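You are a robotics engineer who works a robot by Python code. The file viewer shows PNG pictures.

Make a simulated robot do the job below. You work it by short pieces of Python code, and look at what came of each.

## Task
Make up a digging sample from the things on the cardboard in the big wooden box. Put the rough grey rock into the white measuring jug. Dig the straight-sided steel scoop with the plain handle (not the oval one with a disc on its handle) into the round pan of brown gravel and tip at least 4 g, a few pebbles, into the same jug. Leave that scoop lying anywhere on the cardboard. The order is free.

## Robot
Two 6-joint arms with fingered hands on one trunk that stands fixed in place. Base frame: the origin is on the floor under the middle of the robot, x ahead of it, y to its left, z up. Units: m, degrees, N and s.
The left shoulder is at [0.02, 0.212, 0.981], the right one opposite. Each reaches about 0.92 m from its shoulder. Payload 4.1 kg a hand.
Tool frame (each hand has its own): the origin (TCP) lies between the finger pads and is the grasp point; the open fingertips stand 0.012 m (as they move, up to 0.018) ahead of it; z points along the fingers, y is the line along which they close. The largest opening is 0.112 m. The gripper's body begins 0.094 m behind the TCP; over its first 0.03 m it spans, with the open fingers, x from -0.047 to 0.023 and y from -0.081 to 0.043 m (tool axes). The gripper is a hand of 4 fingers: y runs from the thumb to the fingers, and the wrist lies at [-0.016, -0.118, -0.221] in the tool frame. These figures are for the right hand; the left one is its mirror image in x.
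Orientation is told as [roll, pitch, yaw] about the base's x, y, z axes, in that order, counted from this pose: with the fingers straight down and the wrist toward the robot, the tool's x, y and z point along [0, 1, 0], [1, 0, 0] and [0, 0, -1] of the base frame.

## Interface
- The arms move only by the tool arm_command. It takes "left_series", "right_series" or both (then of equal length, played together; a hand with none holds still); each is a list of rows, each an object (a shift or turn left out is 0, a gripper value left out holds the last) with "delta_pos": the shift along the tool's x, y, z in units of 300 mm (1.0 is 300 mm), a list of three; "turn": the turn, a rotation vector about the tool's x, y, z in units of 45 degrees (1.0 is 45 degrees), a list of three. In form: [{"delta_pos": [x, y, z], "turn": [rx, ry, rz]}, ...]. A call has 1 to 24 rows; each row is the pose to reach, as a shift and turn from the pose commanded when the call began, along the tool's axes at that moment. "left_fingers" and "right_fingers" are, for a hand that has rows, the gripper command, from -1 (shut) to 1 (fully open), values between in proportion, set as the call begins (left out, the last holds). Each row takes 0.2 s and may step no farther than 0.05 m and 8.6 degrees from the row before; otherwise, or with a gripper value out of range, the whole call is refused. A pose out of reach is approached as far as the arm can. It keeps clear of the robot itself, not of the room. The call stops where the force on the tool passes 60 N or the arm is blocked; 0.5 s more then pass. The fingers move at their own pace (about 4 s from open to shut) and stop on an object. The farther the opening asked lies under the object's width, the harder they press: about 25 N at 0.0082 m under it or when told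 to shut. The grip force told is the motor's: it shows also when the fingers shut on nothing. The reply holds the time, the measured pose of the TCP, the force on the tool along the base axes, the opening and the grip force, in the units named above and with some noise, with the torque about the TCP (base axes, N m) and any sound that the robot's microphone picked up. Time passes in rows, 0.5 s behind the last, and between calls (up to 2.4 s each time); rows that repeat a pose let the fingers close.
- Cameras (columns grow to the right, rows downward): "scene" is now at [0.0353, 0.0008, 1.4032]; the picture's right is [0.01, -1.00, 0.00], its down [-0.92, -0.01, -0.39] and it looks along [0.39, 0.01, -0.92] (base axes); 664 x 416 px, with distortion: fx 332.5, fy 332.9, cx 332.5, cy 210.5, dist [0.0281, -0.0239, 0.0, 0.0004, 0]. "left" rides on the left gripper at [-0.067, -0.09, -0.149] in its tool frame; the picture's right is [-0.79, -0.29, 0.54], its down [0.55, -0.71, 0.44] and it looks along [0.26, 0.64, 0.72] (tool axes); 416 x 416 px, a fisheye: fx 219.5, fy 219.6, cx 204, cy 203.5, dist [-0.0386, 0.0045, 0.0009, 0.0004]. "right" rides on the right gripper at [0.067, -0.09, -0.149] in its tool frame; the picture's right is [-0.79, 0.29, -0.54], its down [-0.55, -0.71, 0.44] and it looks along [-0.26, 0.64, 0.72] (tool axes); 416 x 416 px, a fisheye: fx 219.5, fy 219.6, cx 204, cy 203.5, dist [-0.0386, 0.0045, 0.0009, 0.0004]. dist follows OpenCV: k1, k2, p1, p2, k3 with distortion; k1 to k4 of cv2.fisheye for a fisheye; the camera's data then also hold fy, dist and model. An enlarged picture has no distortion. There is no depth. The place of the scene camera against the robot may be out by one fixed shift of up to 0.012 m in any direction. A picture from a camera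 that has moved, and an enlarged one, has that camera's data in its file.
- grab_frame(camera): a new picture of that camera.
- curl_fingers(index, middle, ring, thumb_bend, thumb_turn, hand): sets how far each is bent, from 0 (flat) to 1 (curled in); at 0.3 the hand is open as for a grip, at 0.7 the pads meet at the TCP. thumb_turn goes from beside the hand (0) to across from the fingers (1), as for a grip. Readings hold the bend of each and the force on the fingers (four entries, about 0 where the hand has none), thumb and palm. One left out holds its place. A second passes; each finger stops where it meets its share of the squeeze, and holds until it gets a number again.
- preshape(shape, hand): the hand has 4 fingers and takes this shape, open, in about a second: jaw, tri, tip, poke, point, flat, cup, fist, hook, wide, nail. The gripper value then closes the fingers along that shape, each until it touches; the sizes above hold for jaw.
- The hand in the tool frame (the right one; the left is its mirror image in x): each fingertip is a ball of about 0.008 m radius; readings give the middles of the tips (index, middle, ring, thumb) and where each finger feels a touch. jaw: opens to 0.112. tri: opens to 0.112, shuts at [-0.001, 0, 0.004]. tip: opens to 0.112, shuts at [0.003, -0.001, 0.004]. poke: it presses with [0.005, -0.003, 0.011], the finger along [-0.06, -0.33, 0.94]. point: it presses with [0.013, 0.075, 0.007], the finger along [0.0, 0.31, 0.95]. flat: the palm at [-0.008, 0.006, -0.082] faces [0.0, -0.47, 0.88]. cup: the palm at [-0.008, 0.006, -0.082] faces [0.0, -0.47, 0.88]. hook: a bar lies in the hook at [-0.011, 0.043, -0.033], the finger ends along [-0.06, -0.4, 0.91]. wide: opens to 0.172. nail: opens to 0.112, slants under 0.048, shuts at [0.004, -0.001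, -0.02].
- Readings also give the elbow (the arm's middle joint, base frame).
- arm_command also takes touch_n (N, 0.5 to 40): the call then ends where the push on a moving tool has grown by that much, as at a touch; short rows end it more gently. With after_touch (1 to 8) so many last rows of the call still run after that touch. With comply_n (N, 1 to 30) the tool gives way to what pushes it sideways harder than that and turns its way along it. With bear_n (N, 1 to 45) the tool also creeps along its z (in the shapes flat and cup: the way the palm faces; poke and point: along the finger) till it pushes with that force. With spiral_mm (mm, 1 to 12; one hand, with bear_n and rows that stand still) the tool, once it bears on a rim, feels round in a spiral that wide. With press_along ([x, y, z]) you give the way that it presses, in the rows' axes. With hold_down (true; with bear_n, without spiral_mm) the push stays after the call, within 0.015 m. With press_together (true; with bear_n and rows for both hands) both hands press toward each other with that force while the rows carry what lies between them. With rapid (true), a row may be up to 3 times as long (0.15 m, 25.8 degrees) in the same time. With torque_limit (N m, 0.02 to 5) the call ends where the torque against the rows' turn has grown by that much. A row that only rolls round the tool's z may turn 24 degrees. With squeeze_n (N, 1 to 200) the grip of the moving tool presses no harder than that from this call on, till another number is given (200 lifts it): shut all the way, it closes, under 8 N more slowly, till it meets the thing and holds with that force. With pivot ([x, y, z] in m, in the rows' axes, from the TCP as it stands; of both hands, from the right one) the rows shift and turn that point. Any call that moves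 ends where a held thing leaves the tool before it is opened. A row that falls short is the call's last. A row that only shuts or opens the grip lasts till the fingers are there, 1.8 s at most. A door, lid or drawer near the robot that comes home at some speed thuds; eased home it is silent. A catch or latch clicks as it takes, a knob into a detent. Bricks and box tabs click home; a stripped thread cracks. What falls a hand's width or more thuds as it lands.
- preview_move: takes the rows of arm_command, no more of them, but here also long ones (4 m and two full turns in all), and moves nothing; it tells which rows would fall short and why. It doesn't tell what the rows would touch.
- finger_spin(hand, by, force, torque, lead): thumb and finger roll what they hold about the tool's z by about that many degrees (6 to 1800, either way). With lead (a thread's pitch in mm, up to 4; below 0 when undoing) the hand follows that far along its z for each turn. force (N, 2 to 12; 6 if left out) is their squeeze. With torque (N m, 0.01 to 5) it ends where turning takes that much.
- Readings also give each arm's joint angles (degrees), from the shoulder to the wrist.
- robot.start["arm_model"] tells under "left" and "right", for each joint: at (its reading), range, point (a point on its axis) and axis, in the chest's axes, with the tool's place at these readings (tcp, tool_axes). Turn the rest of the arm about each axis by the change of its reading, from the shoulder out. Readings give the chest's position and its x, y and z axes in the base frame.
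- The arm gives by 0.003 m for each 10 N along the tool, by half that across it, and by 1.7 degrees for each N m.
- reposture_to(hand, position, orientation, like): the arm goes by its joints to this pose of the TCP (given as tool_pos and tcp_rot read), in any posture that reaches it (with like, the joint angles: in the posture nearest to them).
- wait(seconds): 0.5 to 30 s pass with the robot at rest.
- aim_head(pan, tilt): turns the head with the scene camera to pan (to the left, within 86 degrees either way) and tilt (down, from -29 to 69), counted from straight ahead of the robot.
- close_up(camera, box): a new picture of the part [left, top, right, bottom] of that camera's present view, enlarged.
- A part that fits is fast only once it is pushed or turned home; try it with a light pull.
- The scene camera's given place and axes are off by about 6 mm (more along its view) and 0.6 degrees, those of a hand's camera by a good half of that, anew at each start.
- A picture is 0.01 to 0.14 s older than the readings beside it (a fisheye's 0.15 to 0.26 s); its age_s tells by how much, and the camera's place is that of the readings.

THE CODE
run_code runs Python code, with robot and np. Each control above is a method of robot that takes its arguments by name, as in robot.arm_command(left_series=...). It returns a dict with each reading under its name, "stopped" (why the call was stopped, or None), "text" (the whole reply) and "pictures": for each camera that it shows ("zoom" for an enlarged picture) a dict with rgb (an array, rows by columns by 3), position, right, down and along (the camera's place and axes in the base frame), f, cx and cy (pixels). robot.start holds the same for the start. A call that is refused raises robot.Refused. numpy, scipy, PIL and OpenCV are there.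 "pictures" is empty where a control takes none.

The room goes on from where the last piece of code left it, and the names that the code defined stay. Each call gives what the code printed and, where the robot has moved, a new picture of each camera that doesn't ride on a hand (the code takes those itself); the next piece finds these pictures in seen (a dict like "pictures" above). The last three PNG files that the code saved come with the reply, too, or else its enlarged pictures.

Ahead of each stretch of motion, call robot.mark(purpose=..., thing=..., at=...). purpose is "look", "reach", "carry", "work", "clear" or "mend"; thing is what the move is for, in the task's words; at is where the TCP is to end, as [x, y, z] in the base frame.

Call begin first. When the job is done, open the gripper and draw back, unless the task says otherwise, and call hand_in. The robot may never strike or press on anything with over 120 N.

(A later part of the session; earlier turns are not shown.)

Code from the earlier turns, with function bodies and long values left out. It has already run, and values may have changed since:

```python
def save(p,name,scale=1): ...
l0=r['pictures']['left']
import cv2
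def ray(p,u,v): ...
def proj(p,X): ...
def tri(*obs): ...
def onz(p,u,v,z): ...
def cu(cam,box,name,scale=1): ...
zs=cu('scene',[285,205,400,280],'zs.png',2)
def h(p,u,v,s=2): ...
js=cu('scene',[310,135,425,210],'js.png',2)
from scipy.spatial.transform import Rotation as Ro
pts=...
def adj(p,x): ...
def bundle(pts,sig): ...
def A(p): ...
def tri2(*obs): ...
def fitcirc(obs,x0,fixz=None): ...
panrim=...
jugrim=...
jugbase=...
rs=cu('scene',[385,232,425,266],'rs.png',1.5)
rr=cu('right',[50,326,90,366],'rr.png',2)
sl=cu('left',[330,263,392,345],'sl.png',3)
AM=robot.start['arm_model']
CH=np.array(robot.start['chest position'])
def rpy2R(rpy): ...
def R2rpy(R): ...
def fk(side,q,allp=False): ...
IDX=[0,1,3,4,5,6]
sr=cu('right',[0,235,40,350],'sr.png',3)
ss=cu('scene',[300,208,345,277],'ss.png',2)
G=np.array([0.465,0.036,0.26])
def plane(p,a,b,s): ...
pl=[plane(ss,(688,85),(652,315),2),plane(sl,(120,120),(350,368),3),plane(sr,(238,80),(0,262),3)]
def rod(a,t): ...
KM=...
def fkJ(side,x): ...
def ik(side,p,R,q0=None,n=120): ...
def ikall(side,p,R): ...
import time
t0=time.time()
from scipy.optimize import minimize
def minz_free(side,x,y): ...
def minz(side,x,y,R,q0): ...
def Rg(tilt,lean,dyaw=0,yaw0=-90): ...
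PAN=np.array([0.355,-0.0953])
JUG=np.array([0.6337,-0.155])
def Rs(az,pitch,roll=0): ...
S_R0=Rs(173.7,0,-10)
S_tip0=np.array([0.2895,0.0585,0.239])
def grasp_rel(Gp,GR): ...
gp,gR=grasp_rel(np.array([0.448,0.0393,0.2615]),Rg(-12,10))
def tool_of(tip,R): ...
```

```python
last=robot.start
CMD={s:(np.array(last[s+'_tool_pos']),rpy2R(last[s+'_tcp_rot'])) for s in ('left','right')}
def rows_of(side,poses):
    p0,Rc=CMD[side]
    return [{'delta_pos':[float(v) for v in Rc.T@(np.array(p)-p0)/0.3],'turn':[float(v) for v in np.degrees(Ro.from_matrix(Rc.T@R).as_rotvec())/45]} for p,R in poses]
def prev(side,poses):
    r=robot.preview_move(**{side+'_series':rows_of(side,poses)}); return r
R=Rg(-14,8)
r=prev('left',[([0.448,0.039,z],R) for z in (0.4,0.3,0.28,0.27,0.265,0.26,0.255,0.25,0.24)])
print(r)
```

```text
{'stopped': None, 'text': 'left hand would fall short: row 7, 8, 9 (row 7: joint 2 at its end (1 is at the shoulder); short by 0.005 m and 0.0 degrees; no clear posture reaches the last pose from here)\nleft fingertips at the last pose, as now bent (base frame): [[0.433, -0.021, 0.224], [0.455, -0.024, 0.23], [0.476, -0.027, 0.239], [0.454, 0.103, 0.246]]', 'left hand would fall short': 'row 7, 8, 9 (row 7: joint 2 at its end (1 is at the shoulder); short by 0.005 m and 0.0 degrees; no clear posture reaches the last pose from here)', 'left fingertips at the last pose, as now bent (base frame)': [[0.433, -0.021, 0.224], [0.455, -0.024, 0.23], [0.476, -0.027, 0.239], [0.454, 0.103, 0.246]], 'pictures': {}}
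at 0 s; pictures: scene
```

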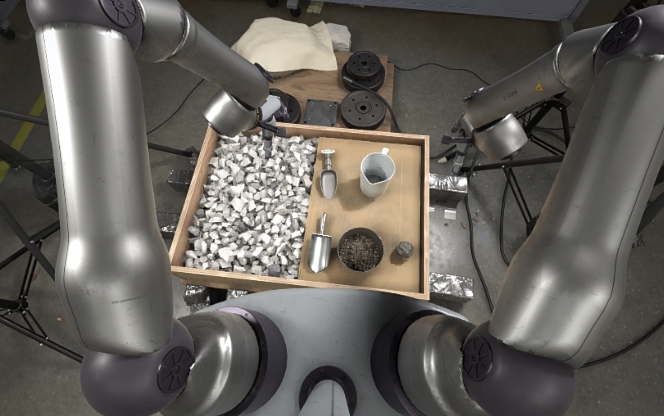

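```python
gp,gR=grasp_rel(np.array([0.448,0.0393,0.2615]),Rg(-13,8))
for roll in (0,15):
  print('roll',roll)
  for az in range(150,331,15):
    row=[]
    for pitch,z in ((0,0.40),(15,0.392),(25,0.388),(35,0.385),(45,0.385),(55,0.385)):
        p,R=tool_of([JUG[0]-0.015,JUG[1]+0.015,z],Rs(az,pitch,roll))
        q,e=ikall('left',p,R)[0]
        row.append((e,float(q[3])))
    print(az,row)
```

```text
roll 0
150 [(0.1644, 27.3), (0.1211, 26.8), (0.0908, 26.3), (0.061, 25.8), (0.0329, 26.0), (0.0112, 29.8)]
165 [(0.1471, 27.4), (0.1028, 26.3), (0.0714, 25.5), (0.04, 25.3), (0.0107, 28.1), (0.0, 45.3)]
180 [(0.1243, 26.7), (0.0806, 24.9), (0.0497, 24.1), (0.0201, 25.3), (0.0, 35.4), (0.0, 50.8)]
195 [(0.0968, 25.5), (0.0557, 23.2), (0.0298, 22.5), (0.0094, 20.8), (0.0, 36.2), (0.0, 47.1)]
210 [(0.0656, 24.2), (0.0328, 21.8), (0.0179, 19.1), (0.0024, 10.0), (0.0, 30.5), (0.0, 36.3)]
225 [(0.0336, 24.0), (0.0087, 24.0), (0.0, 33.3), (0.0, 42.2), (0.0, 44.9), (0.003, 44.3)]
240 [(0.0033, 26.7), (0.0, 42.2), (0.0, 45.6), (0.0, 43.1), (0.0049, 40.7), (0.0186, 44.1)]
255 [(0.0, 51.0), (0.0, 53.2), (0.0, 47.7), (0.0045, 38.6), (0.0195, 40.5), (0.0376, 42.4)]
270 [(0.0, 63.3), (0.0, 56.2), (0.0, 39.2), (0.0175, 38.4), (0.0371, 38.8), (0.0593, 39.8)]
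285 [(0.0, 68.2), (0.0, 51.2), (0.0113, 37.9), (0.0334, 36.8), (0.057, 36.1), (0.0829, 36.2)]
300 [(0.0, 66.1), (0.0045, 39.5), (0.0265, 36.2), (0.0516, 33.9), (0.0785, 32.3), (0.1076, 31.8)]
315 [(0.0, 54.0), (0.0208, 37.4), (0.0443, 33.0), (0.0714, 29.8), (0.1007, 27.5), (0.1324, 26.5)]
330 [(0.0135, 43.9), (0.0398, 33.9), (0.0636, 28.8), (0.0916, 24.8), (0.1224, 22.2), (0.1558, 22.4)]
roll 15
150 [(0.1768, 26.2), (0.1401, 25.9), (0.1145, 25.7), (0.0896, 25.5), (0.0659, 25.3), (0.0465, 27.0)]
165 [(0.1541, 26.0), (0.1161, 25.6), (0.0893, 25.3), (0.0628, 25.5), (0.0378, 27.3), (0.0181, 31.0)]
180 [(0.1261, 25.7), (0.0877, 25.0), (0.0606, 25.4), (0.0343, 27.1), (0.0104, 30.5), (0.0, 43.5)]
195 [(0.0933, 25.8), (0.056, 25.4), (0.0306, 26.3), (0.0076, 29.1), (0.0, 43.9), (0.0, 53.7)]
210 [(0.0574, 26.3), (0.0244, 25.8), (0.0049, 26.7), (0.0, 39.6), (0.0, 48.7), (0.0, 52.8)]
225 [(0.0232, 26.6), (0.0003, 23.1), (0.0, 37.0), (0.0, 43.0), (0.0, 45.5), (0.0, 44.3)]
240 [(0.0, 27.8), (0.0, 39.0), (0.0, 41.0), (0.0, 55.6), (0.0, 53.8), (0.004, 50.7)]
255 [(0.0, 43.5), (0.0, 61.1), (0.0, 60.2), (0.0, 55.3), (0.0042, 49.5), (0.0196, 50.4)]
270 [(0.0, 66.7), (0.0, 64.6), (0.0, 57.9), (0.0051, 49.3), (0.0209, 48.4), (0.0396, 48.0)]
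285 [(0.0, 69.1), (0.0, 59.5), (0.0059, 50.0), (0.0228, 47.4), (0.0418, 45.5), (0.0634, 44.4)]
300 [(0.0, 62.1), (0.0099, 51.5), (0.0252, 47.2), (0.0445, 43.9), (0.0659, 41.4), (0.09, 39.9)]
315 [(0.0159, 56.2), (0.0315, 47.6), (0.0483, 42.8), (0.0691, 39.1), (0.0925, 36.2), (0.1184, 34.6)]
330 [(0.0402, 51.1), (0.0566, 42.1), (0.074, 37.2), (0.0956, 33.2), (0.1201, 30.2), (0.1474, 28.5)]
at 0 s; pictures: none, as the robot has not moved
```

```python
for yaw in (-40,-20,0,20,40):
    print(yaw,[ (minz('right',JUG[0],JUG[1],rpy2R([0,pt,yaw]),[0,105,0,50,33,-26,-44])) for pt in (0,-10)])
for z in (0.45,0.40,0.37,0.35,0.33,0.31):
    print(z,ik('right',np.array([*JUG,z]),rpy2R([0,0,-20])),ik('right',np.array([*JUG,z]),rpy2R([0,-5,-20])))
for z in (0.6,0.5,0.45,0.40,0.35,0.285):
    print(z,ik('right',np.array([0.367,-0.25,z]),rpy2R([0,0,-17])))
print(proj(A(l0),[0.367,-0.25,0.275]))
try:
    rl=cu('left',[390,215,416,260],'rl.png',2); rl['cam']='l'
except Exception as e: print(e)
rl=cu('left',[390,180,416,280],'rl2.png',3); rl['cam']='l'
```

```text
-40 [(9, array([  5.6, 118. ,   0. ,  16. ,  97.7, -33.7, -83.8])), (9, array([  2. , 118. ,   0. ,  22.8,  77.3, -38.5, -61.7]))]
-20 [(9, array([   8.9,  118. ,    0. ,   15.6,   98.3,  -21.7, -103. ])), (9, array([  4.1, 118. ,   0. ,  25.8,  58.8, -28.7, -60.1]))]
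0 [(0.3372, array([  16.9,  118. ,    0. ,   16.4,  131.6,   -6.7, -157.3])), (0.3313, array([  7.4, 118. ,   0. ,  29.8,  24.8, -19.1, -43.5]))]
20 [(9, array([  8.9, 118. ,   0. ,  20.3,   2.8,   6.8, -37.8])), (0.3256, array([ 13.4, 118. ,   0. ,  35.1, -30.9, -18.2,  -8.2]))]
40 [(9, array([ 11.6, 118. ,   0. ,  11.7,  24.2,  23.3, -76.5])), (9, array([ 22.3, 118. ,   0. ,  31. , -94. , -23.7,  32. ]))]
0.45 (array([  1.5,  95.1,   0. ,  52.6,  74.6, -28. , -70.7]), 0.0) (array([ -0.5,  95.8,   0. ,  57. ,  60.1, -33.2, -54.5]), 0.0)
0.4 (array([  4.1, 104. ,   0. ,  39.6,  79.8, -25.7, -78.9]), 0.0) (array([  1.9, 104.6,   0. ,  44.2,  63. , -30.3, -60.3]), 0.0)
0.37 (array([  6.2, 110.7,   0. ,  28.3,  87.7, -23.8, -89.5]), 0.0) (array([  3.7, 110.9,   0. ,  33.3,  68.3, -27.4, -68.1]), 0.0)
0.35 (array([   8.3,  116.8,    0. ,   17. ,   98.4,  -22.6, -102.8]), 0.0) (array([  5.5, 116.3,   0. ,  22.9,  75.9, -24.9, -78.1]), 0.0)
0.33 (array([  9.2, 118. ,   0. ,  16.8,  94.8, -20.6, -99.4]), 0.0117) (array([  6.6, 118. ,   0. ,  21.1,  74.4, -23. , -77.3]), 0.0108)
0.31 (array([  9.8, 118. ,   0. ,  19. ,  88.4, -19. , -92.8]), 0.0261) (array([  7.3, 118. ,   0. ,  23.1,  69. , -21.9, -71.9]), 0.0259)
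0.6 (array([  4. ,  67.6,   0. , 140.7,  24.8, -71.3, -10.9]), 0.0)
0.5 (array([ 11.5,  82.5,   0. , 127.8,  19.1, -74.5, -13.8]), 0.0)
0.45 (array([ 15.2,  89. ,   0. , 119.9,  16.5, -73.7, -16. ]), 0.0)
0.4 (array([ 18.7,  95.3,   0. , 110.9,  14.1, -71.6, -18.4]), 0.0)
0.35 (array([ 22. , 101.5,   0. , 100.9,  11.9, -68.2, -20.7]), 0.0)
0.285 (array([ 26.1, 110.1,   0. ,  85.8,   9.2, -62.1, -23.5]), 0.0)
[[435.87606576 222.23047479]]
rl.png (416, 416, 3) 943.1
rl2.png (416, 416, 3) 528.9
at 0 s; pictures: rl.png, rl2.png
```

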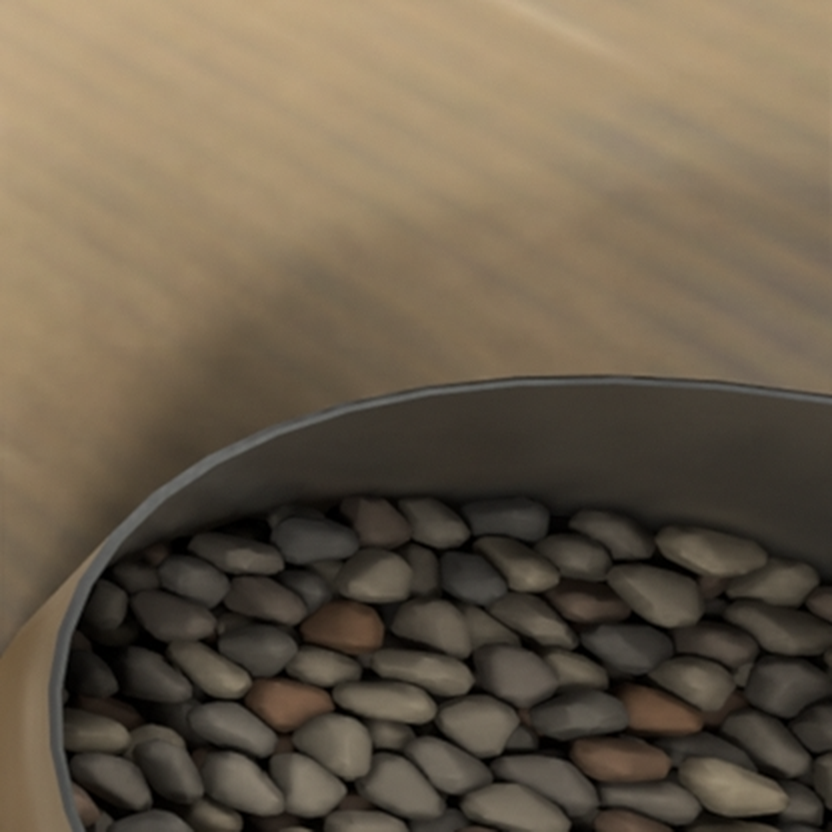

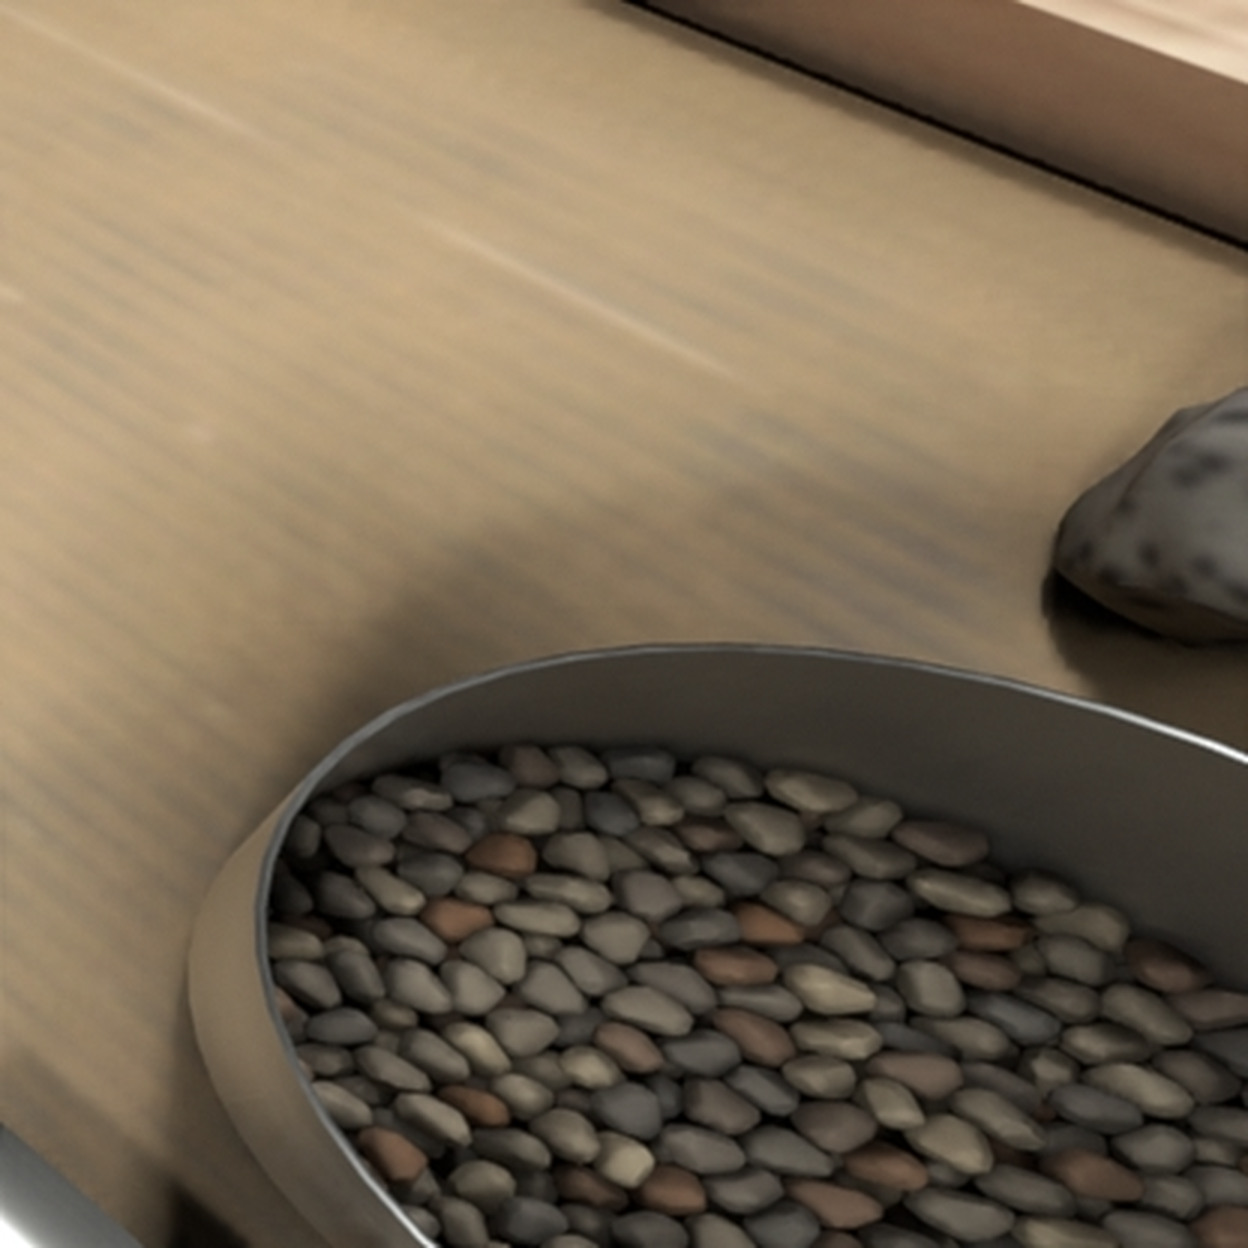

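```python
from scipy.spatial.transform import Slerp
from scipy.interpolate import PchipInterpolator, CubicSpline
def ease(t): return 0.5*t+0.5*(3*t*t-2*t**3)
def line(side,way,step=0.035,ang=6.0,nmin=2,start=None):
    W=[start or CMD[side]]+[(np.array(p,float),R) for p,R in way]
    d=[max(np.linalg.norm(b[0]-a[0])/step,np.degrees(Ro.from_matrix(a[1].T@b[1]).magnitude())/ang,1e-3) for a,b in zip(W,W[1:])]
    s=np.concatenate([[0],np.cumsum(d)]); n=max(nmin,int(np.ceil(s[-1])))
    P=PchipInterpolator(s,np.array([w[0] for w in W])); S=Slerp(s,Ro.from_matrix(np.array([w[1] for w in W])))
    ts=[min(ease((i+1)/n)*s[-1],s[-1]) for i in range(n)]
    return [(P(t),S(t).as_matrix()) for t in ts]
def show(r,side):
    print('t',r.get('time_s'),'stopped',r['stopped'])
    for k in r:
        if k.startswith(side) and k not in (side+'_elbow',): print(' ',k,r[k])
        elif not k.startswith(('left','right','chest','head')) and k not in ('text','pictures','stopped','time_s'): print(' ',k,r[k])
def meas(r,side): return np.array(r[side+'_tool_pos']),rpy2R(r[side+'_tcp_rot'])
def go(side,poses,gap=None,quiet=False,**kw):
    global last
    a={side+'_series':rows_of(side,poses)}
    if gap is not None: a[side+'_fingers']=float(np.clip(gap/0.056-1,-1,1))
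    r=robot.arm_command(**a,**kw); last=r
    CMD[side]=meas(r,side) if r['stopped'] else (np.array(poses[-1][0],float),poses[-1][1])
    if not quiet: show(r,side); print('  cmd',CMD[side][0].round(4),R2rpy(CMD[side][1]).round(1))
    return r
def gf(cam,name=None,scale=2):
    p=robot.grab_frame(camera=cam)['pictures'][cam]
    if name: save(p,name,scale)
    return p
robot.mark(purpose='reach',thing='rough grey rock',at=[0.367,-0.25,0.288])
r=robot.preshape(shape='tri',hand='right'); show(r,'right')
r=go('right',line('right',[([0.385,-0.258,0.45],rpy2R([0,-4,-14])),([0.362,-0.249,0.375],rpy2R([0,-5,-15]))]),gap=0.092)
r1=gf('right','r1.png')
```

```text
t 0.9 stopped None
  right_tool_pos [0.5393, -0.3301, 0.6395]
  right_tcp_rot [0.0, 0.0, -11.5]
  right_force [0.8, 0.0, -0.1]
  right_wrist_torque [-0.01, 0.0, 0.0]
  right_finger_gap 0.1115
  right_gripper_force 0.1
  right_shape tri
  right_bend [0.3, 0.3, 0.9, 0.3, 0.97]
  right_finger forces [0.0, 0.0, 0.0, 0.0, 0.0, 0.0]
  right_fingertips [[0.0126, 0.0621, 0.0033], [-0.0113, 0.0637, 0.004], [-0.0276, -0.0193, -0.038], [0.0004, -0.0644, 0.0017]]
  right_joint angles [12.9, 54.2, 0.0, 105.7, 33.1, -26.6, -43.9]
t 3.4 stopped None
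  right_tool_pos [0.3612, -0.249, 0.375]
  right_tcp_rot [0.0, -5.0, -14.8]
  right_force [-0.1, -0.1, 0.0]
  right_wrist_torque [0.01, 0.01, 0.04]
  right_finger_gap 0.0913
  right_gripper_force 0.0
  right_shape tri
  right_bend [0.37, 0.37, 0.94, 0.37, 0.98]
  right_finger forces [0.0, 0.1, 0.0, 0.0, 0.0, 0.1]
  right_fingertips [[0.0106, 0.054, 0.0039], [-0.0115, 0.0544, 0.004], [-0.0277, -0.0221, -0.0449], [0.0001, -0.0539, 0.0027]]
  right_joint angles [22.6, 101.1, 0.0, 107.9, 7.9, -79.0, -20.6]
  right joints allow a turn about the tool's z of [200.0, -100.0]
  cmd [ 0.362 -0.249  0.375] [  0.  -5. -15.]
at 3 s; pictures: scene, r1.png
```

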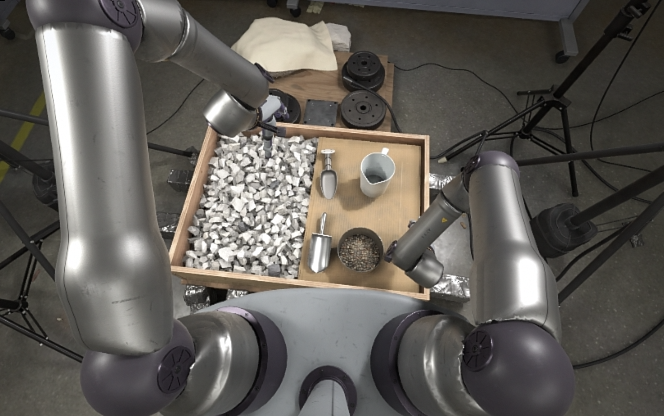

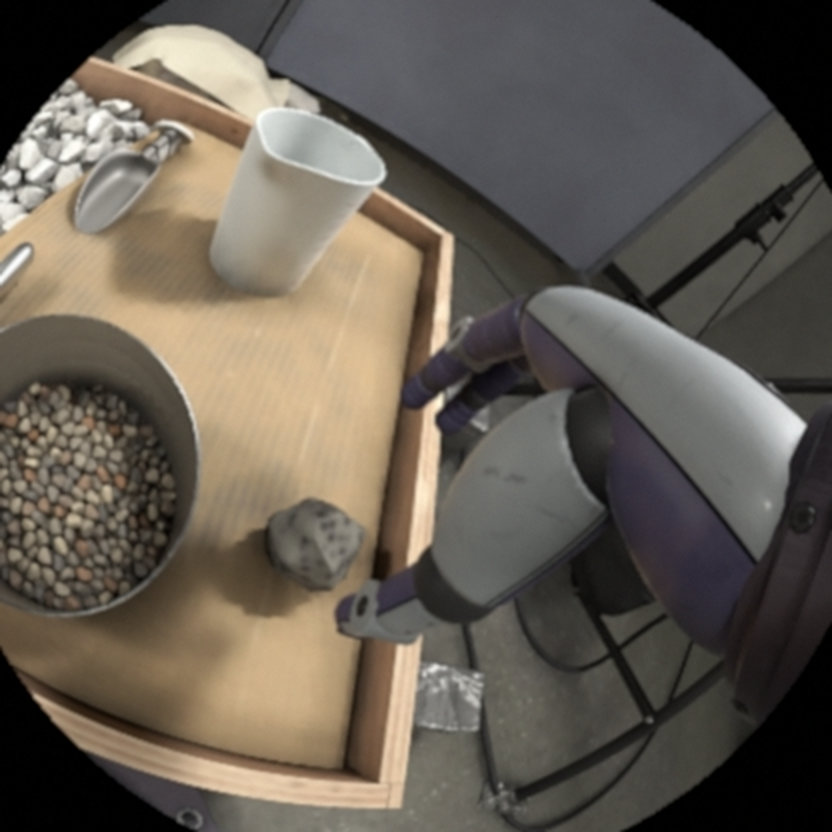

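```python
r1['cam']='r'
a1=cu('right',[120,235,200,315],'a1.png',2)
a2=cu('right',[0,50,110,160],'a2.png',3)
a3=cu('right',[90,40,240,190],'a3.png',3)
print(a1['position'])
```

```text
a1.png (416, 416, 3) 910.4
a2.png (416, 416, 3) 215.7
a3.png (416, 416, 3) 396.3
[ 0.2784 -0.1574  0.5139]
at 3 s; pictures: a1.png, a2.png, a3.png
```

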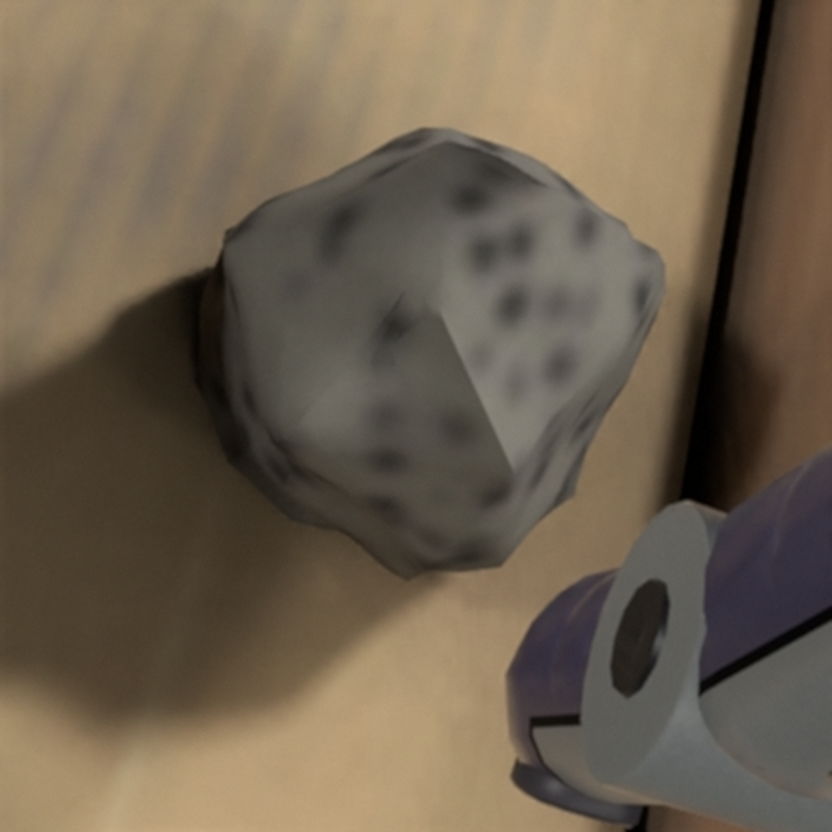

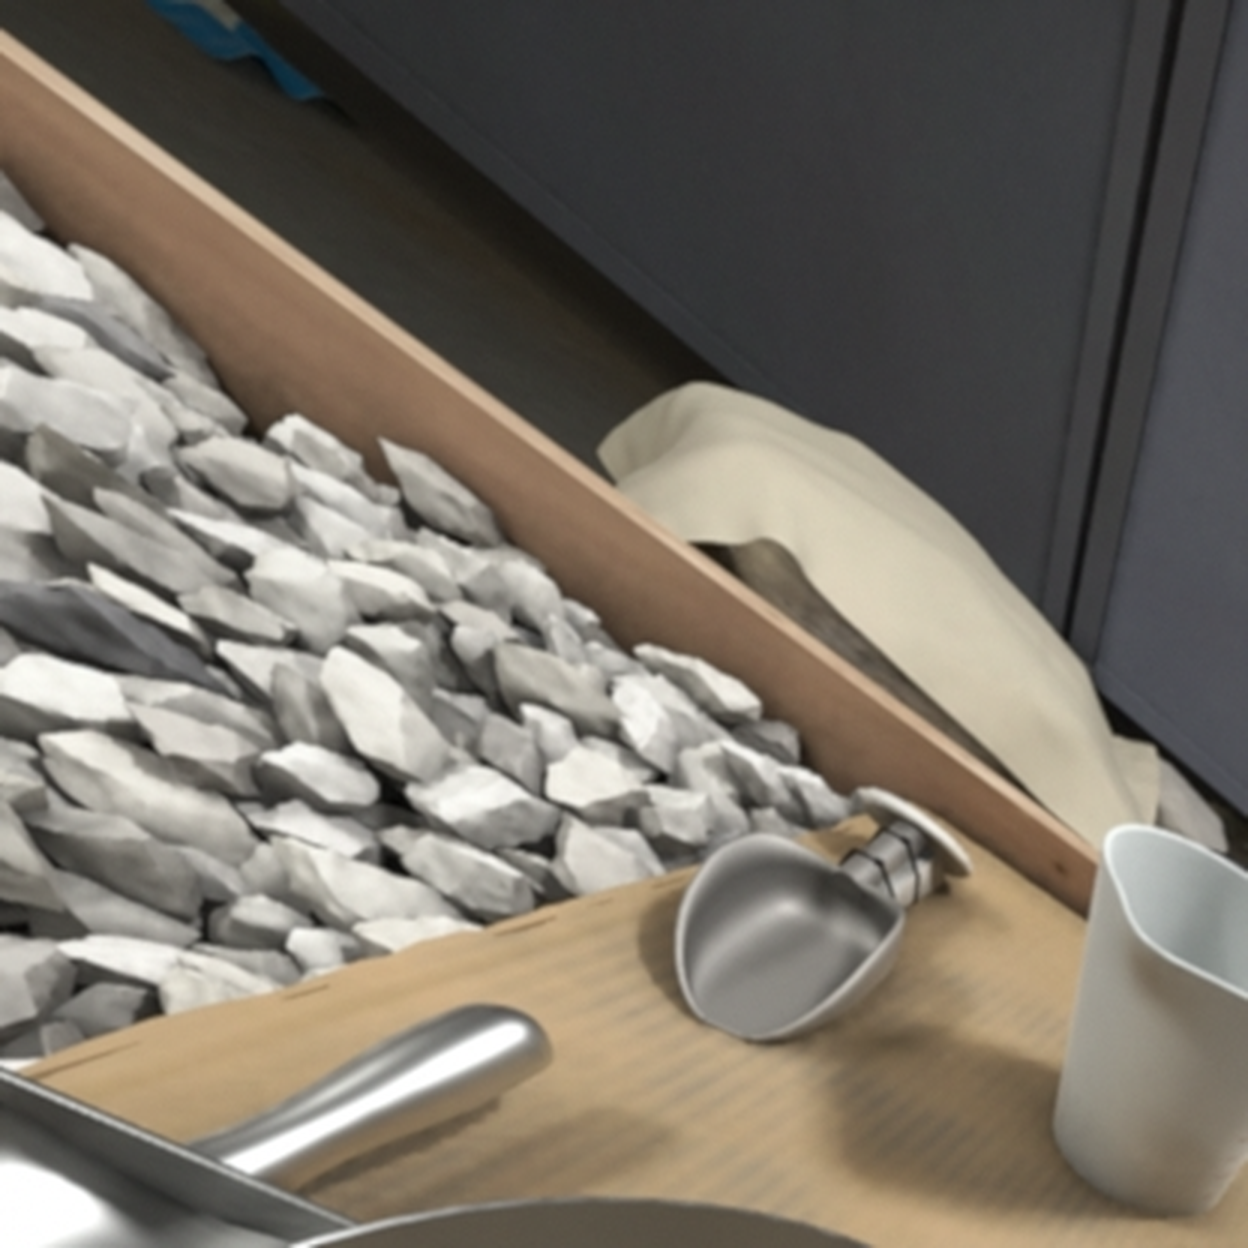

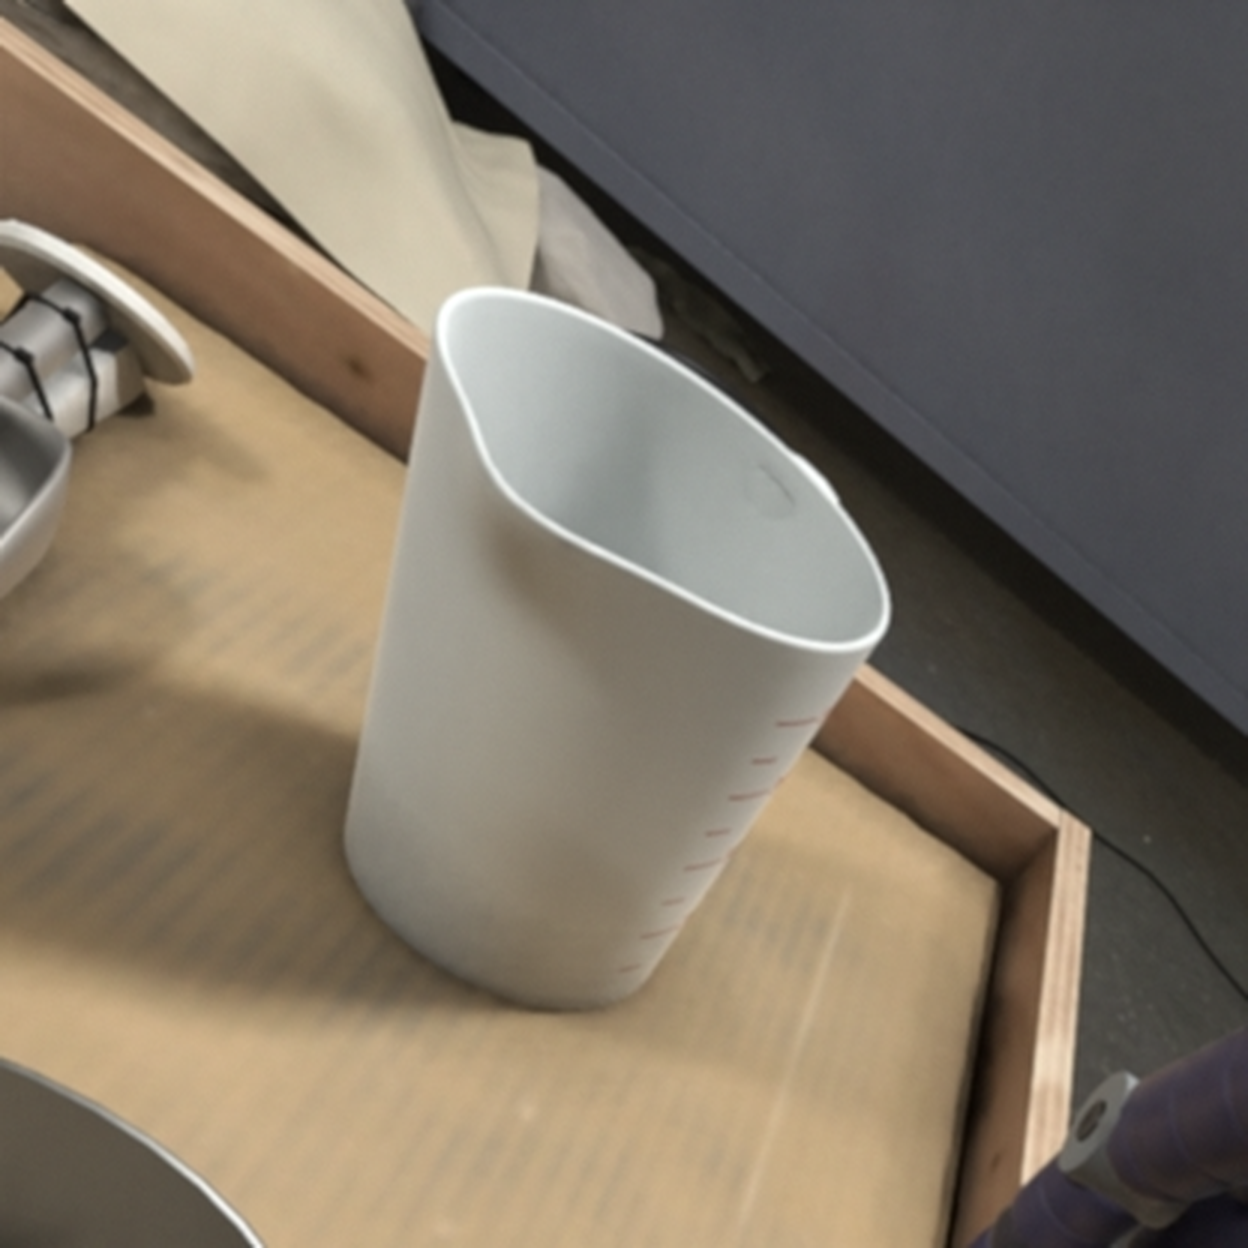

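```python
for p in (a1,a2,a3): p['cam']='r'
_cu=cu
def cu(cam,box,name,scale=1):
    p=robot.close_up(camera=cam,box=box)['pictures']['zoom']; p['cam']=cam[0]
    if name: save(p,name,scale)
    return p
def gf(cam,name=None,scale=2):
    p=robot.grab_frame(camera=cam)['pictures'][cam]; p['cam']=cam[0]
    if name: save(p,name,scale)
    return p
def adj(p,x):
    q=dict(p); M=np.array([p['right'],p['down'],p['along']]).T
    q['position']=np.array(p['position'])+M@x[:3]
    M2=M@cv2.Rodrigues(np.array(x[3:],float))[0]
    q['right'],q['down'],q['along']=M2.T
    return q
pts['cbFR'].append(h(a3,998,882,3)); pts['boxFRin'].append(h(a3,1057,833,3))
pts['jm1'].append(h(a3,758,464,3)); pts['jm2'].append(h(a3,796,505,3))
pts['zip1'].append(h(a3,71,315,3)); pts['zip2'].append(h(a3,23,355,3))
pts['boxNRin'].append(h(r1,379,781)); pts['boxNRout'].append(h(r1,401,807))
for i,(a,b,c) in enumerate([((547,393),(425,529),(513,471)),((462,310),(355,447),(441,314)),((512,291),(431,420),(512,304)),((561,322),(481,442),(559,363)),((464,230),(416,345),(468,196)),((550,231),(511,347),(585,227)),((481,264),(404,397),(484,251)),((611,265),(573,368),(642,293))]):
    pts['rk%d'%i]=[h(rs,*a,1.5),h(rr,*b),h(a1,*c)]
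pts['sbL']=[h(zs,328,311),h(sl,263,426,3)]; pts['sbR']=[h(zs,542,346),h(sl,484,303,3),h(sr,116,299,3)]
pts['peb1']=[h(zs,775,547),h(sl,1050,367,3),h(sr,211,533,3)]
pts['peb2']=[h(zs,845,404),h(sl,870,143,3),h(sr,415,382,3)]
pts['peb3']=[h(zs,900,395),h(sl,907,88,3),h(sr,478,376,3)]
pts['peb4']=[h(zs,952,488),h(sl,1130,146,3),h(sr,469,464,3)]
pts['peb5']=[h(zs,680,563),h(sl,970,463,3),h(sr,69,550,3)]
CC=bundle(pts,{'s':(0.007,0.5),'l':(0.003,0.3),'r':(0.003,0.3)})
for c in CC: print(c,CC[c][:3].round(4),np.degrees(CC[c][3:]).round(2))
for n in pts: print(n,tri2(*pts[n]))
pl=[plane(ss,(688,85),(652,315),2),plane(sl,(120,120),(350,368),3),plane(sr,(238,80),(0,262),3),plane(a2,(490,1048),(250,1166),3)]
for x in (0.42,0.44,0.46,0.48,0.5):
    N=np.array([n[1:] for n,c in pl]); b=np.array([c-n[0]*x for n,c in pl]); s=np.linalg.lstsq(N,b,rcond=None)[0]; print(x,s.round(4),(N@s-b).round(4))
jugrim+= [h(a3,*q,3) for q in [(490,291),(600,325),(700,385),(886,605),(830,648),(441,330)]]
jugbase+=[h(a3,*q,3) for q in [(570,1010),(450,973),(380,915)]]
print('pan rim',fitcirc(panrim+[h(a2,600,1199,3),h(a3,130,1125,3),h(r1,198,460),h(r1,65,613)],[0.36,-0.1,0.3,0.08]))
print('jug rim',fitcirc(jugrim,[0.62,-0.15,0.38,0.06])); print('jug base',fitcirc(jugbase,[0.62,-0.15,0.24,0.05]))
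print('spout',onz(A(js),*h(js,712,542)[1:],0.381))
sil=[(rs,1.5,[(323,281),(335,255),(385,220),(437,171),(520,167),(610,205),(648,255),(654,290),(637,400),(580,455),(527,474),(430,445),(385,418),(345,365)]),
(rr,2,[(270,508),(298,338),(345,280),(420,212),(530,171),(610,168),(655,203),(670,260),(660,325),(605,420),(490,520),(425,530),(340,515)]),
(a1,2,[(225,232),(265,200),(350,170),(420,128),(450,129),(560,175),(660,255),(663,300),(625,385),(575,495),(500,567),(405,577),(290,517),(228,462),(196,370),(205,290)])]
xs=np.arange(0.325,0.412,0.003); ys=np.arange(-0.207,-0.295,-0.003)
for z in (0.245,0.26,0.27,0.28,0.29,0.30):
    X=np.array([[x,y,z] for x in xs for y in ys]); ok=np.ones(len(X),bool)
    for p,s,poly in sil:
        uv=(proj(A(p),X)+0.5)*s-0.5
        ok&=np.array([cv2.pointPolygonTest(np.array(poly,np.float32),(float(u),float(v)),False)>=0 for u,v in uv])
    Y=X[ok]
    if len(Y): print(z,Y.min(0)[:2],Y.max(0)[:2],Y.mean(0)[:2].round(4))
```

```text
s [0.0036 0.0064 0.002 ] [0.17 0.03 0.01]
l [-0.0022  0.0001 -0.002 ] [ 0.18 -0.12  0.1 ]
r [ 0.0005 -0.0006  0.0031] [-0.03  0.23  0.2 ]
cbFL (array([0.8656, 0.0641, 0.2343]), [0.0004, 0.0005, 0.0007])
cbFR (array([ 0.8231, -0.3549,  0.24  ]), [0.0018, 0.001, 0.0014, 0.0008])
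boxFRin (array([ 0.8313, -0.3651,  0.2748]), [0.0004, 0.0004, 0.0007, 0.0003])
boxNRin (array([ 0.2183, -0.3056,  0.269 ]), [0.0004, 0.0008, 0.0011])
boxNRout (array([ 0.1982, -0.3212,  0.2705]), [0.0001, 0.0007, 0.0006])
h1 (array([0.7922, 0.04  , 0.2507]), [0.0002, 0.0002, 0.0002])
h2 (array([0.7917, 0.0114, 0.2526]), [0.0003, 0.0006, 0.0006])
h3 (array([0.7705, 0.0392, 0.2727]), [0.0004, 0.0003, 0.0002])
h4 (array([0.7718, 0.0105, 0.2733]), [0.0006, 0.0004, 0.0008])
ot1 (array([0.5765, 0.0239, 0.2375]), [0.0002, 0.0002, 0.0001])
ot2 (array([0.5797, 0.0083, 0.2319]), [0.0005, 0.0008, 0.0011])
zip1 (array([0.7436, 0.0189, 0.2718]), [0.0004, 0.0004, 0.0009, 0.001])
zip2 (array([0.7107, 0.0176, 0.271 ]), [0.0002, 0.0004, 0.0006])
jm1 (array([ 0.6912, -0.1685,  0.3748]), [0.0006, 0.0009, 0.0005, 0.002])
jm2 (array([ 0.6849, -0.1845,  0.3743]), [0.0002, 0.0004, 0.0008, 0.0006])
sbL (array([0.4251, 0.0743, 0.2731]), [0.0, 0.0])
sbR (array([0.4185, 0.005 , 0.2604]), [0.0002, 0.0004, 0.0004])
peb1 (array([ 0.3522, -0.0701,  0.2594]), [0.0003, 0.0002, 0.0003])
peb2 (array([ 0.3999, -0.0929,  0.2597]), [0.0002, 0.0002, 0.0001])
rk0 (array([ 0.3478, -0.2564,  0.2941]), [0.0004, 0.0002, 0.0004])
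rk1 (array([ 0.361 , -0.2394,  0.3041]), [0.0002, 0.0005, 0.0004])
rk2 (array([ 0.3648, -0.2492,  0.303 ]), [0.0004, 0.0002, 0.0004])
rk3 (array([ 0.3607, -0.2592,  0.2977]), [0.0003, 0.0001, 0.0002])
rk4 (array([ 0.376 , -0.2407,  0.3049]), [0.0004, 0.0001, 0.0003])
rk5 (array([ 0.376 , -0.2568,  0.3053]), [0.0003, 0.0001, 0.0002])
rk6 (array([ 0.3689, -0.243 ,  0.3068]), [0.0004, 0.0001, 0.0003])
rk7 (array([ 0.3719, -0.2694,  0.2988]), [0.0, 0.0, 0.0])
peb3 (array([ 0.4036, -0.1108,  0.2589]), [0.0001, 0.0003, 0.0003])
peb4 (array([ 0.3734, -0.1274,  0.2574]), [0.0005, 0.0004, 0.0001])
peb5 (array([ 0.3471, -0.0398,  0.2588]), [0.0003, 0.0003, 0.0002])
0.42 [0.0433 0.2521] [ 0.0004 -0.     -0.001   0.0007]
0.44 [0.0409 0.2543] [ 0.0005 -0.0002 -0.0008  0.0005]
0.46 [0.0384 0.2564] [ 0.0007 -0.0004 -0.0006  0.0003]
0.48 [0.036  0.2585] [ 0.0008 -0.0006 -0.0003  0.0001]
0.5 [0.0335 0.2606] [ 0.001  -0.0007 -0.0001 -0.0002]
pan rim (array([ 0.3565, -0.0951,  0.3134,  0.0777]), np.float64(0.0019))
jug rim (array([ 0.6353, -0.1553,  0.3821,  0.0592]), np.float64(0.0022))
jug base (array([ 0.636 , -0.1561,  0.2367,  0.0494]), np.float64(0.0006))
spout [ 0.5686 -0.1318  0.381 ]
0.245 [ 0.349 -0.285] [ 0.394 -0.228] [ 0.3722 -0.2561]
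0.26 [ 0.343 -0.282] [ 0.397 -0.225] [ 0.3712 -0.2544]
0.27 [ 0.343 -0.282] [ 0.397 -0.222] [ 0.3702 -0.2528]
0.28 [ 0.346 -0.279] [ 0.394 -0.222] [ 0.3698 -0.2514]
0.29 [ 0.349 -0.276] [ 0.391 -0.222] [ 0.3688 -0.2495]
0.3 [ 0.352 -0.27 ] [ 0.385 -0.225] [ 0.3676 -0.2474]
at 3 s; pictures: none, as the robot has not moved
```

```python
robot.mark(purpose='reach',thing='rough grey rock',at=[0.370,-0.2525,0.275])
Rr=rpy2R([0,-3,-15])
r=go('right',line('right',[([0.3705,-0.2525,0.325],Rr),([0.3705,-0.2525,0.275],Rr)],step=0.017))
r2=gf('right','r2.png')
if np.linalg.norm(r['right_force'])<3 and not r['stopped']:
    r=go('right',[CMD['right']],gap=0.0,squeeze_n=14)
    r3=gf('right','r3.png')
```

```text
t 5.1 stopped None
  right_tool_pos [0.3679, -0.2535, 0.2755]
  right_tcp_rot [0.0, -3.3, -14.8]
  right_force [-0.1, 0.2, 0.7]
  right_wrist_torque [-0.03, 0.01, -0.02]
  right_finger_gap 0.0913
  right_gripper_force 0.0
  right_shape tri
  right_bend [0.37, 0.37, 0.94, 0.37, 0.98]
  right_finger forces [0.1, 0.0, 0.1, 0.0, 0.1, 0.1]
  right_fingertips [[0.0106, 0.054, 0.0039], [-0.0115, 0.0544, 0.004], [-0.0277, -0.0221, -0.0449], [0.0001, -0.0539, 0.0027]]
  right_joint angles [28.5, 112.4, 0.0, 83.7, 4.3, -64.7, -24.6]
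  right joints allow a turn about the tool's z of [90.0, -80.0]
  cmd [ 0.3705 -0.2525  0.275 ] [ -0.  -3. -15.]
t 7.6 stopped None
  right_tool_pos [0.3681, -0.2533, 0.2757]
  right_tcp_rot [0.0, -3.4, -14.8]
  right_force [0.9, 1.5, 0.4]
  right_mean force [0.13, 0.15, -0.03]
  right_wrist_torque [0.01, -0.01, 0.01]
  right_finger_gap 0.045
  right_gripper_force 14.1
  right_shape tri
  right_bend [0.54, 0.55, 0.99, 0.53, 1.0]
  right_finger forces [6.4, 7.0, 0.1, 0.0, 13.2, 0.1]
  right_fingertips [[0.0089, 0.0298, 0.0049], [-0.0105, 0.0292, 0.0037], [-0.0271, -0.0238, -0.0548], [0.0, -0.0348, 0.0031]]
  right_touch [[0.0065, 0.0249, 0.0038], [-0.0095, 0.0247, 0.0041], None, [-0.0009, -0.0281, 0.003]]
  right_joint angles [28.5, 112.4, 0.0, 83.8, 4.3, -64.8, -24.6]
  right joints allow a turn about the tool's z of [90.0, -80.0]
  cmd [ 0.3705 -0.2525  0.275 ] [ -0.  -3. -15.]
at 8 s; pictures: scene, r2.png, r3.png
```

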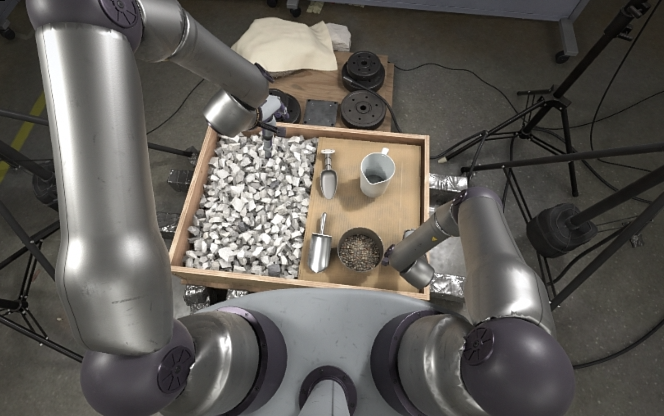

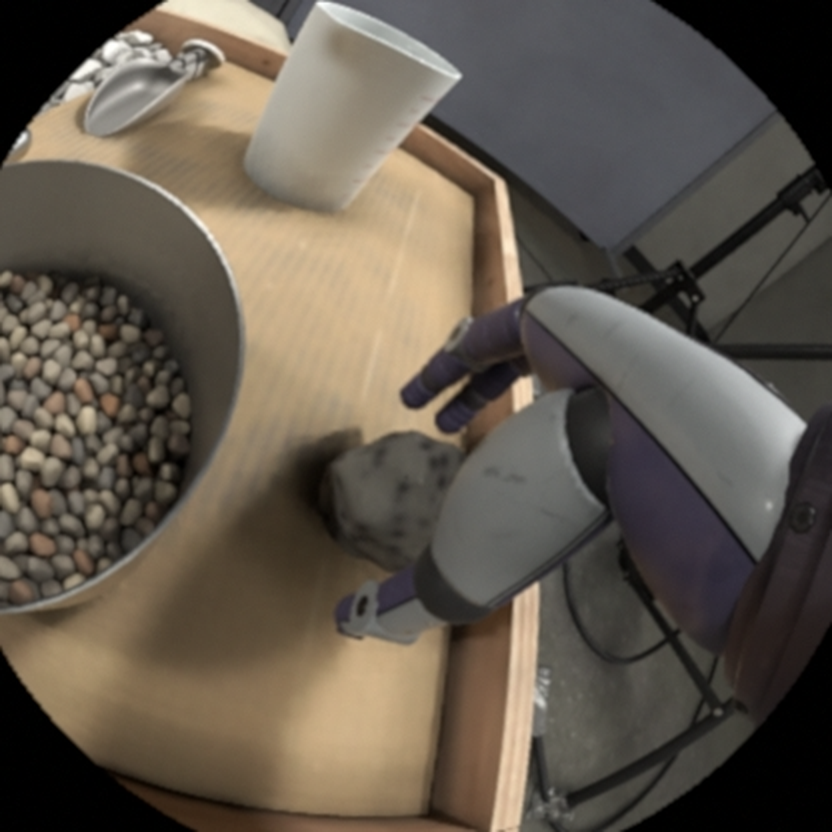

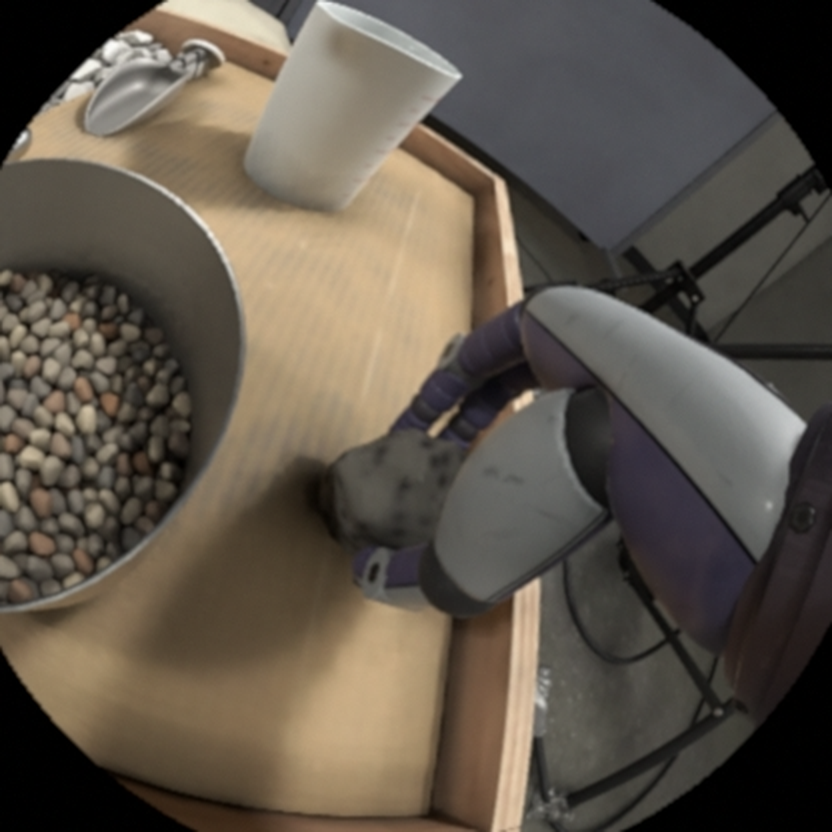

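```python
b2=cu('right',[0,20,80,100],None); b3=cu('right',[0,130,110,240],None); b4=cu('right',[0,200,110,310],None); b5=cu('right',[115,0,265,150],None)
def sync(side):
    CMD[side]=meas(last,side)
sync('right')
JUG=np.array([0.6355,-0.1555]); PAN=np.array([0.3565,-0.0951])
robot.mark(purpose='carry',thing='rough grey rock',at=[0.636,-0.1555,0.33])
Rj=rpy2R([0,-7,5])
P=line('right',[([0.372,-0.252,0.33],rpy2R([0,-4,-14])),([0.44,-0.225,0.43],rpy2R([0,-5,-9])),([0.55,-0.18,0.465],rpy2R([0,-6,-1])),([0.62,-0.158,0.452],Rj),([0.634,-0.1555,0.425],Rj)],step=0.028)
print(prev('right',P)['text'])
r=go('right',P+[P[-1]])
r4=gf('right','r4.png')
c=proj(A(l0),[0.63,-0.155,0.44])[0]
c1=cu('left',[c[0]-45,c[1]-45,min(416,c[0]+45),c[1]+45],'c1.png',2)
c2=cu('scene',[335,120,450,200],'c2.png',2)
```

```text
every row is in reach
right fingertips at the last pose, as now bent (base frame): [[0.666, -0.144, 0.421], [0.667, -0.164, 0.422], [0.609, -0.186, 0.475], [0.604, -0.159, 0.416]]
t 11.1 stopped None
  right_tool_pos [0.6367, -0.1559, 0.4235]
  right_tcp_rot [0.2, -6.6, 5.0]
  right_force [0.0, 0.4, -2.2]
  right_wrist_torque [0.0, -0.02, 0.0]
  right_finger_gap 0.044
  right_gripper_force 14.3
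  right_shape tri
  right_bend [0.54, 0.55, 1.0, 0.53, 1.0]
  right_finger forces [6.1, 7.3, 0.0, 0.0, 13.2, 0.0]
  right_fingertips [[0.0089, 0.0298, 0.0049], [-0.0105, 0.0292, 0.0037], [-0.0267, -0.0236, -0.0631], [0.0, -0.0348, 0.0031]]
  right_touch [[0.0064, 0.0255, 0.0036], [-0.0091, 0.0242, 0.0043], None, [-0.001, -0.0289, 0.003]]
  right_joint angles [4.3, 97.3, 0.0, 61.3, 19.2, -24.8, -38.2]
  right joints allow a turn about the tool's z of [70.0, -30.0]
  cmd [ 0.634  -0.1555  0.425 ] [ 0. -7.  5.]
at 11 s; pictures: scene, r4.png, c1.png, c2.png
```

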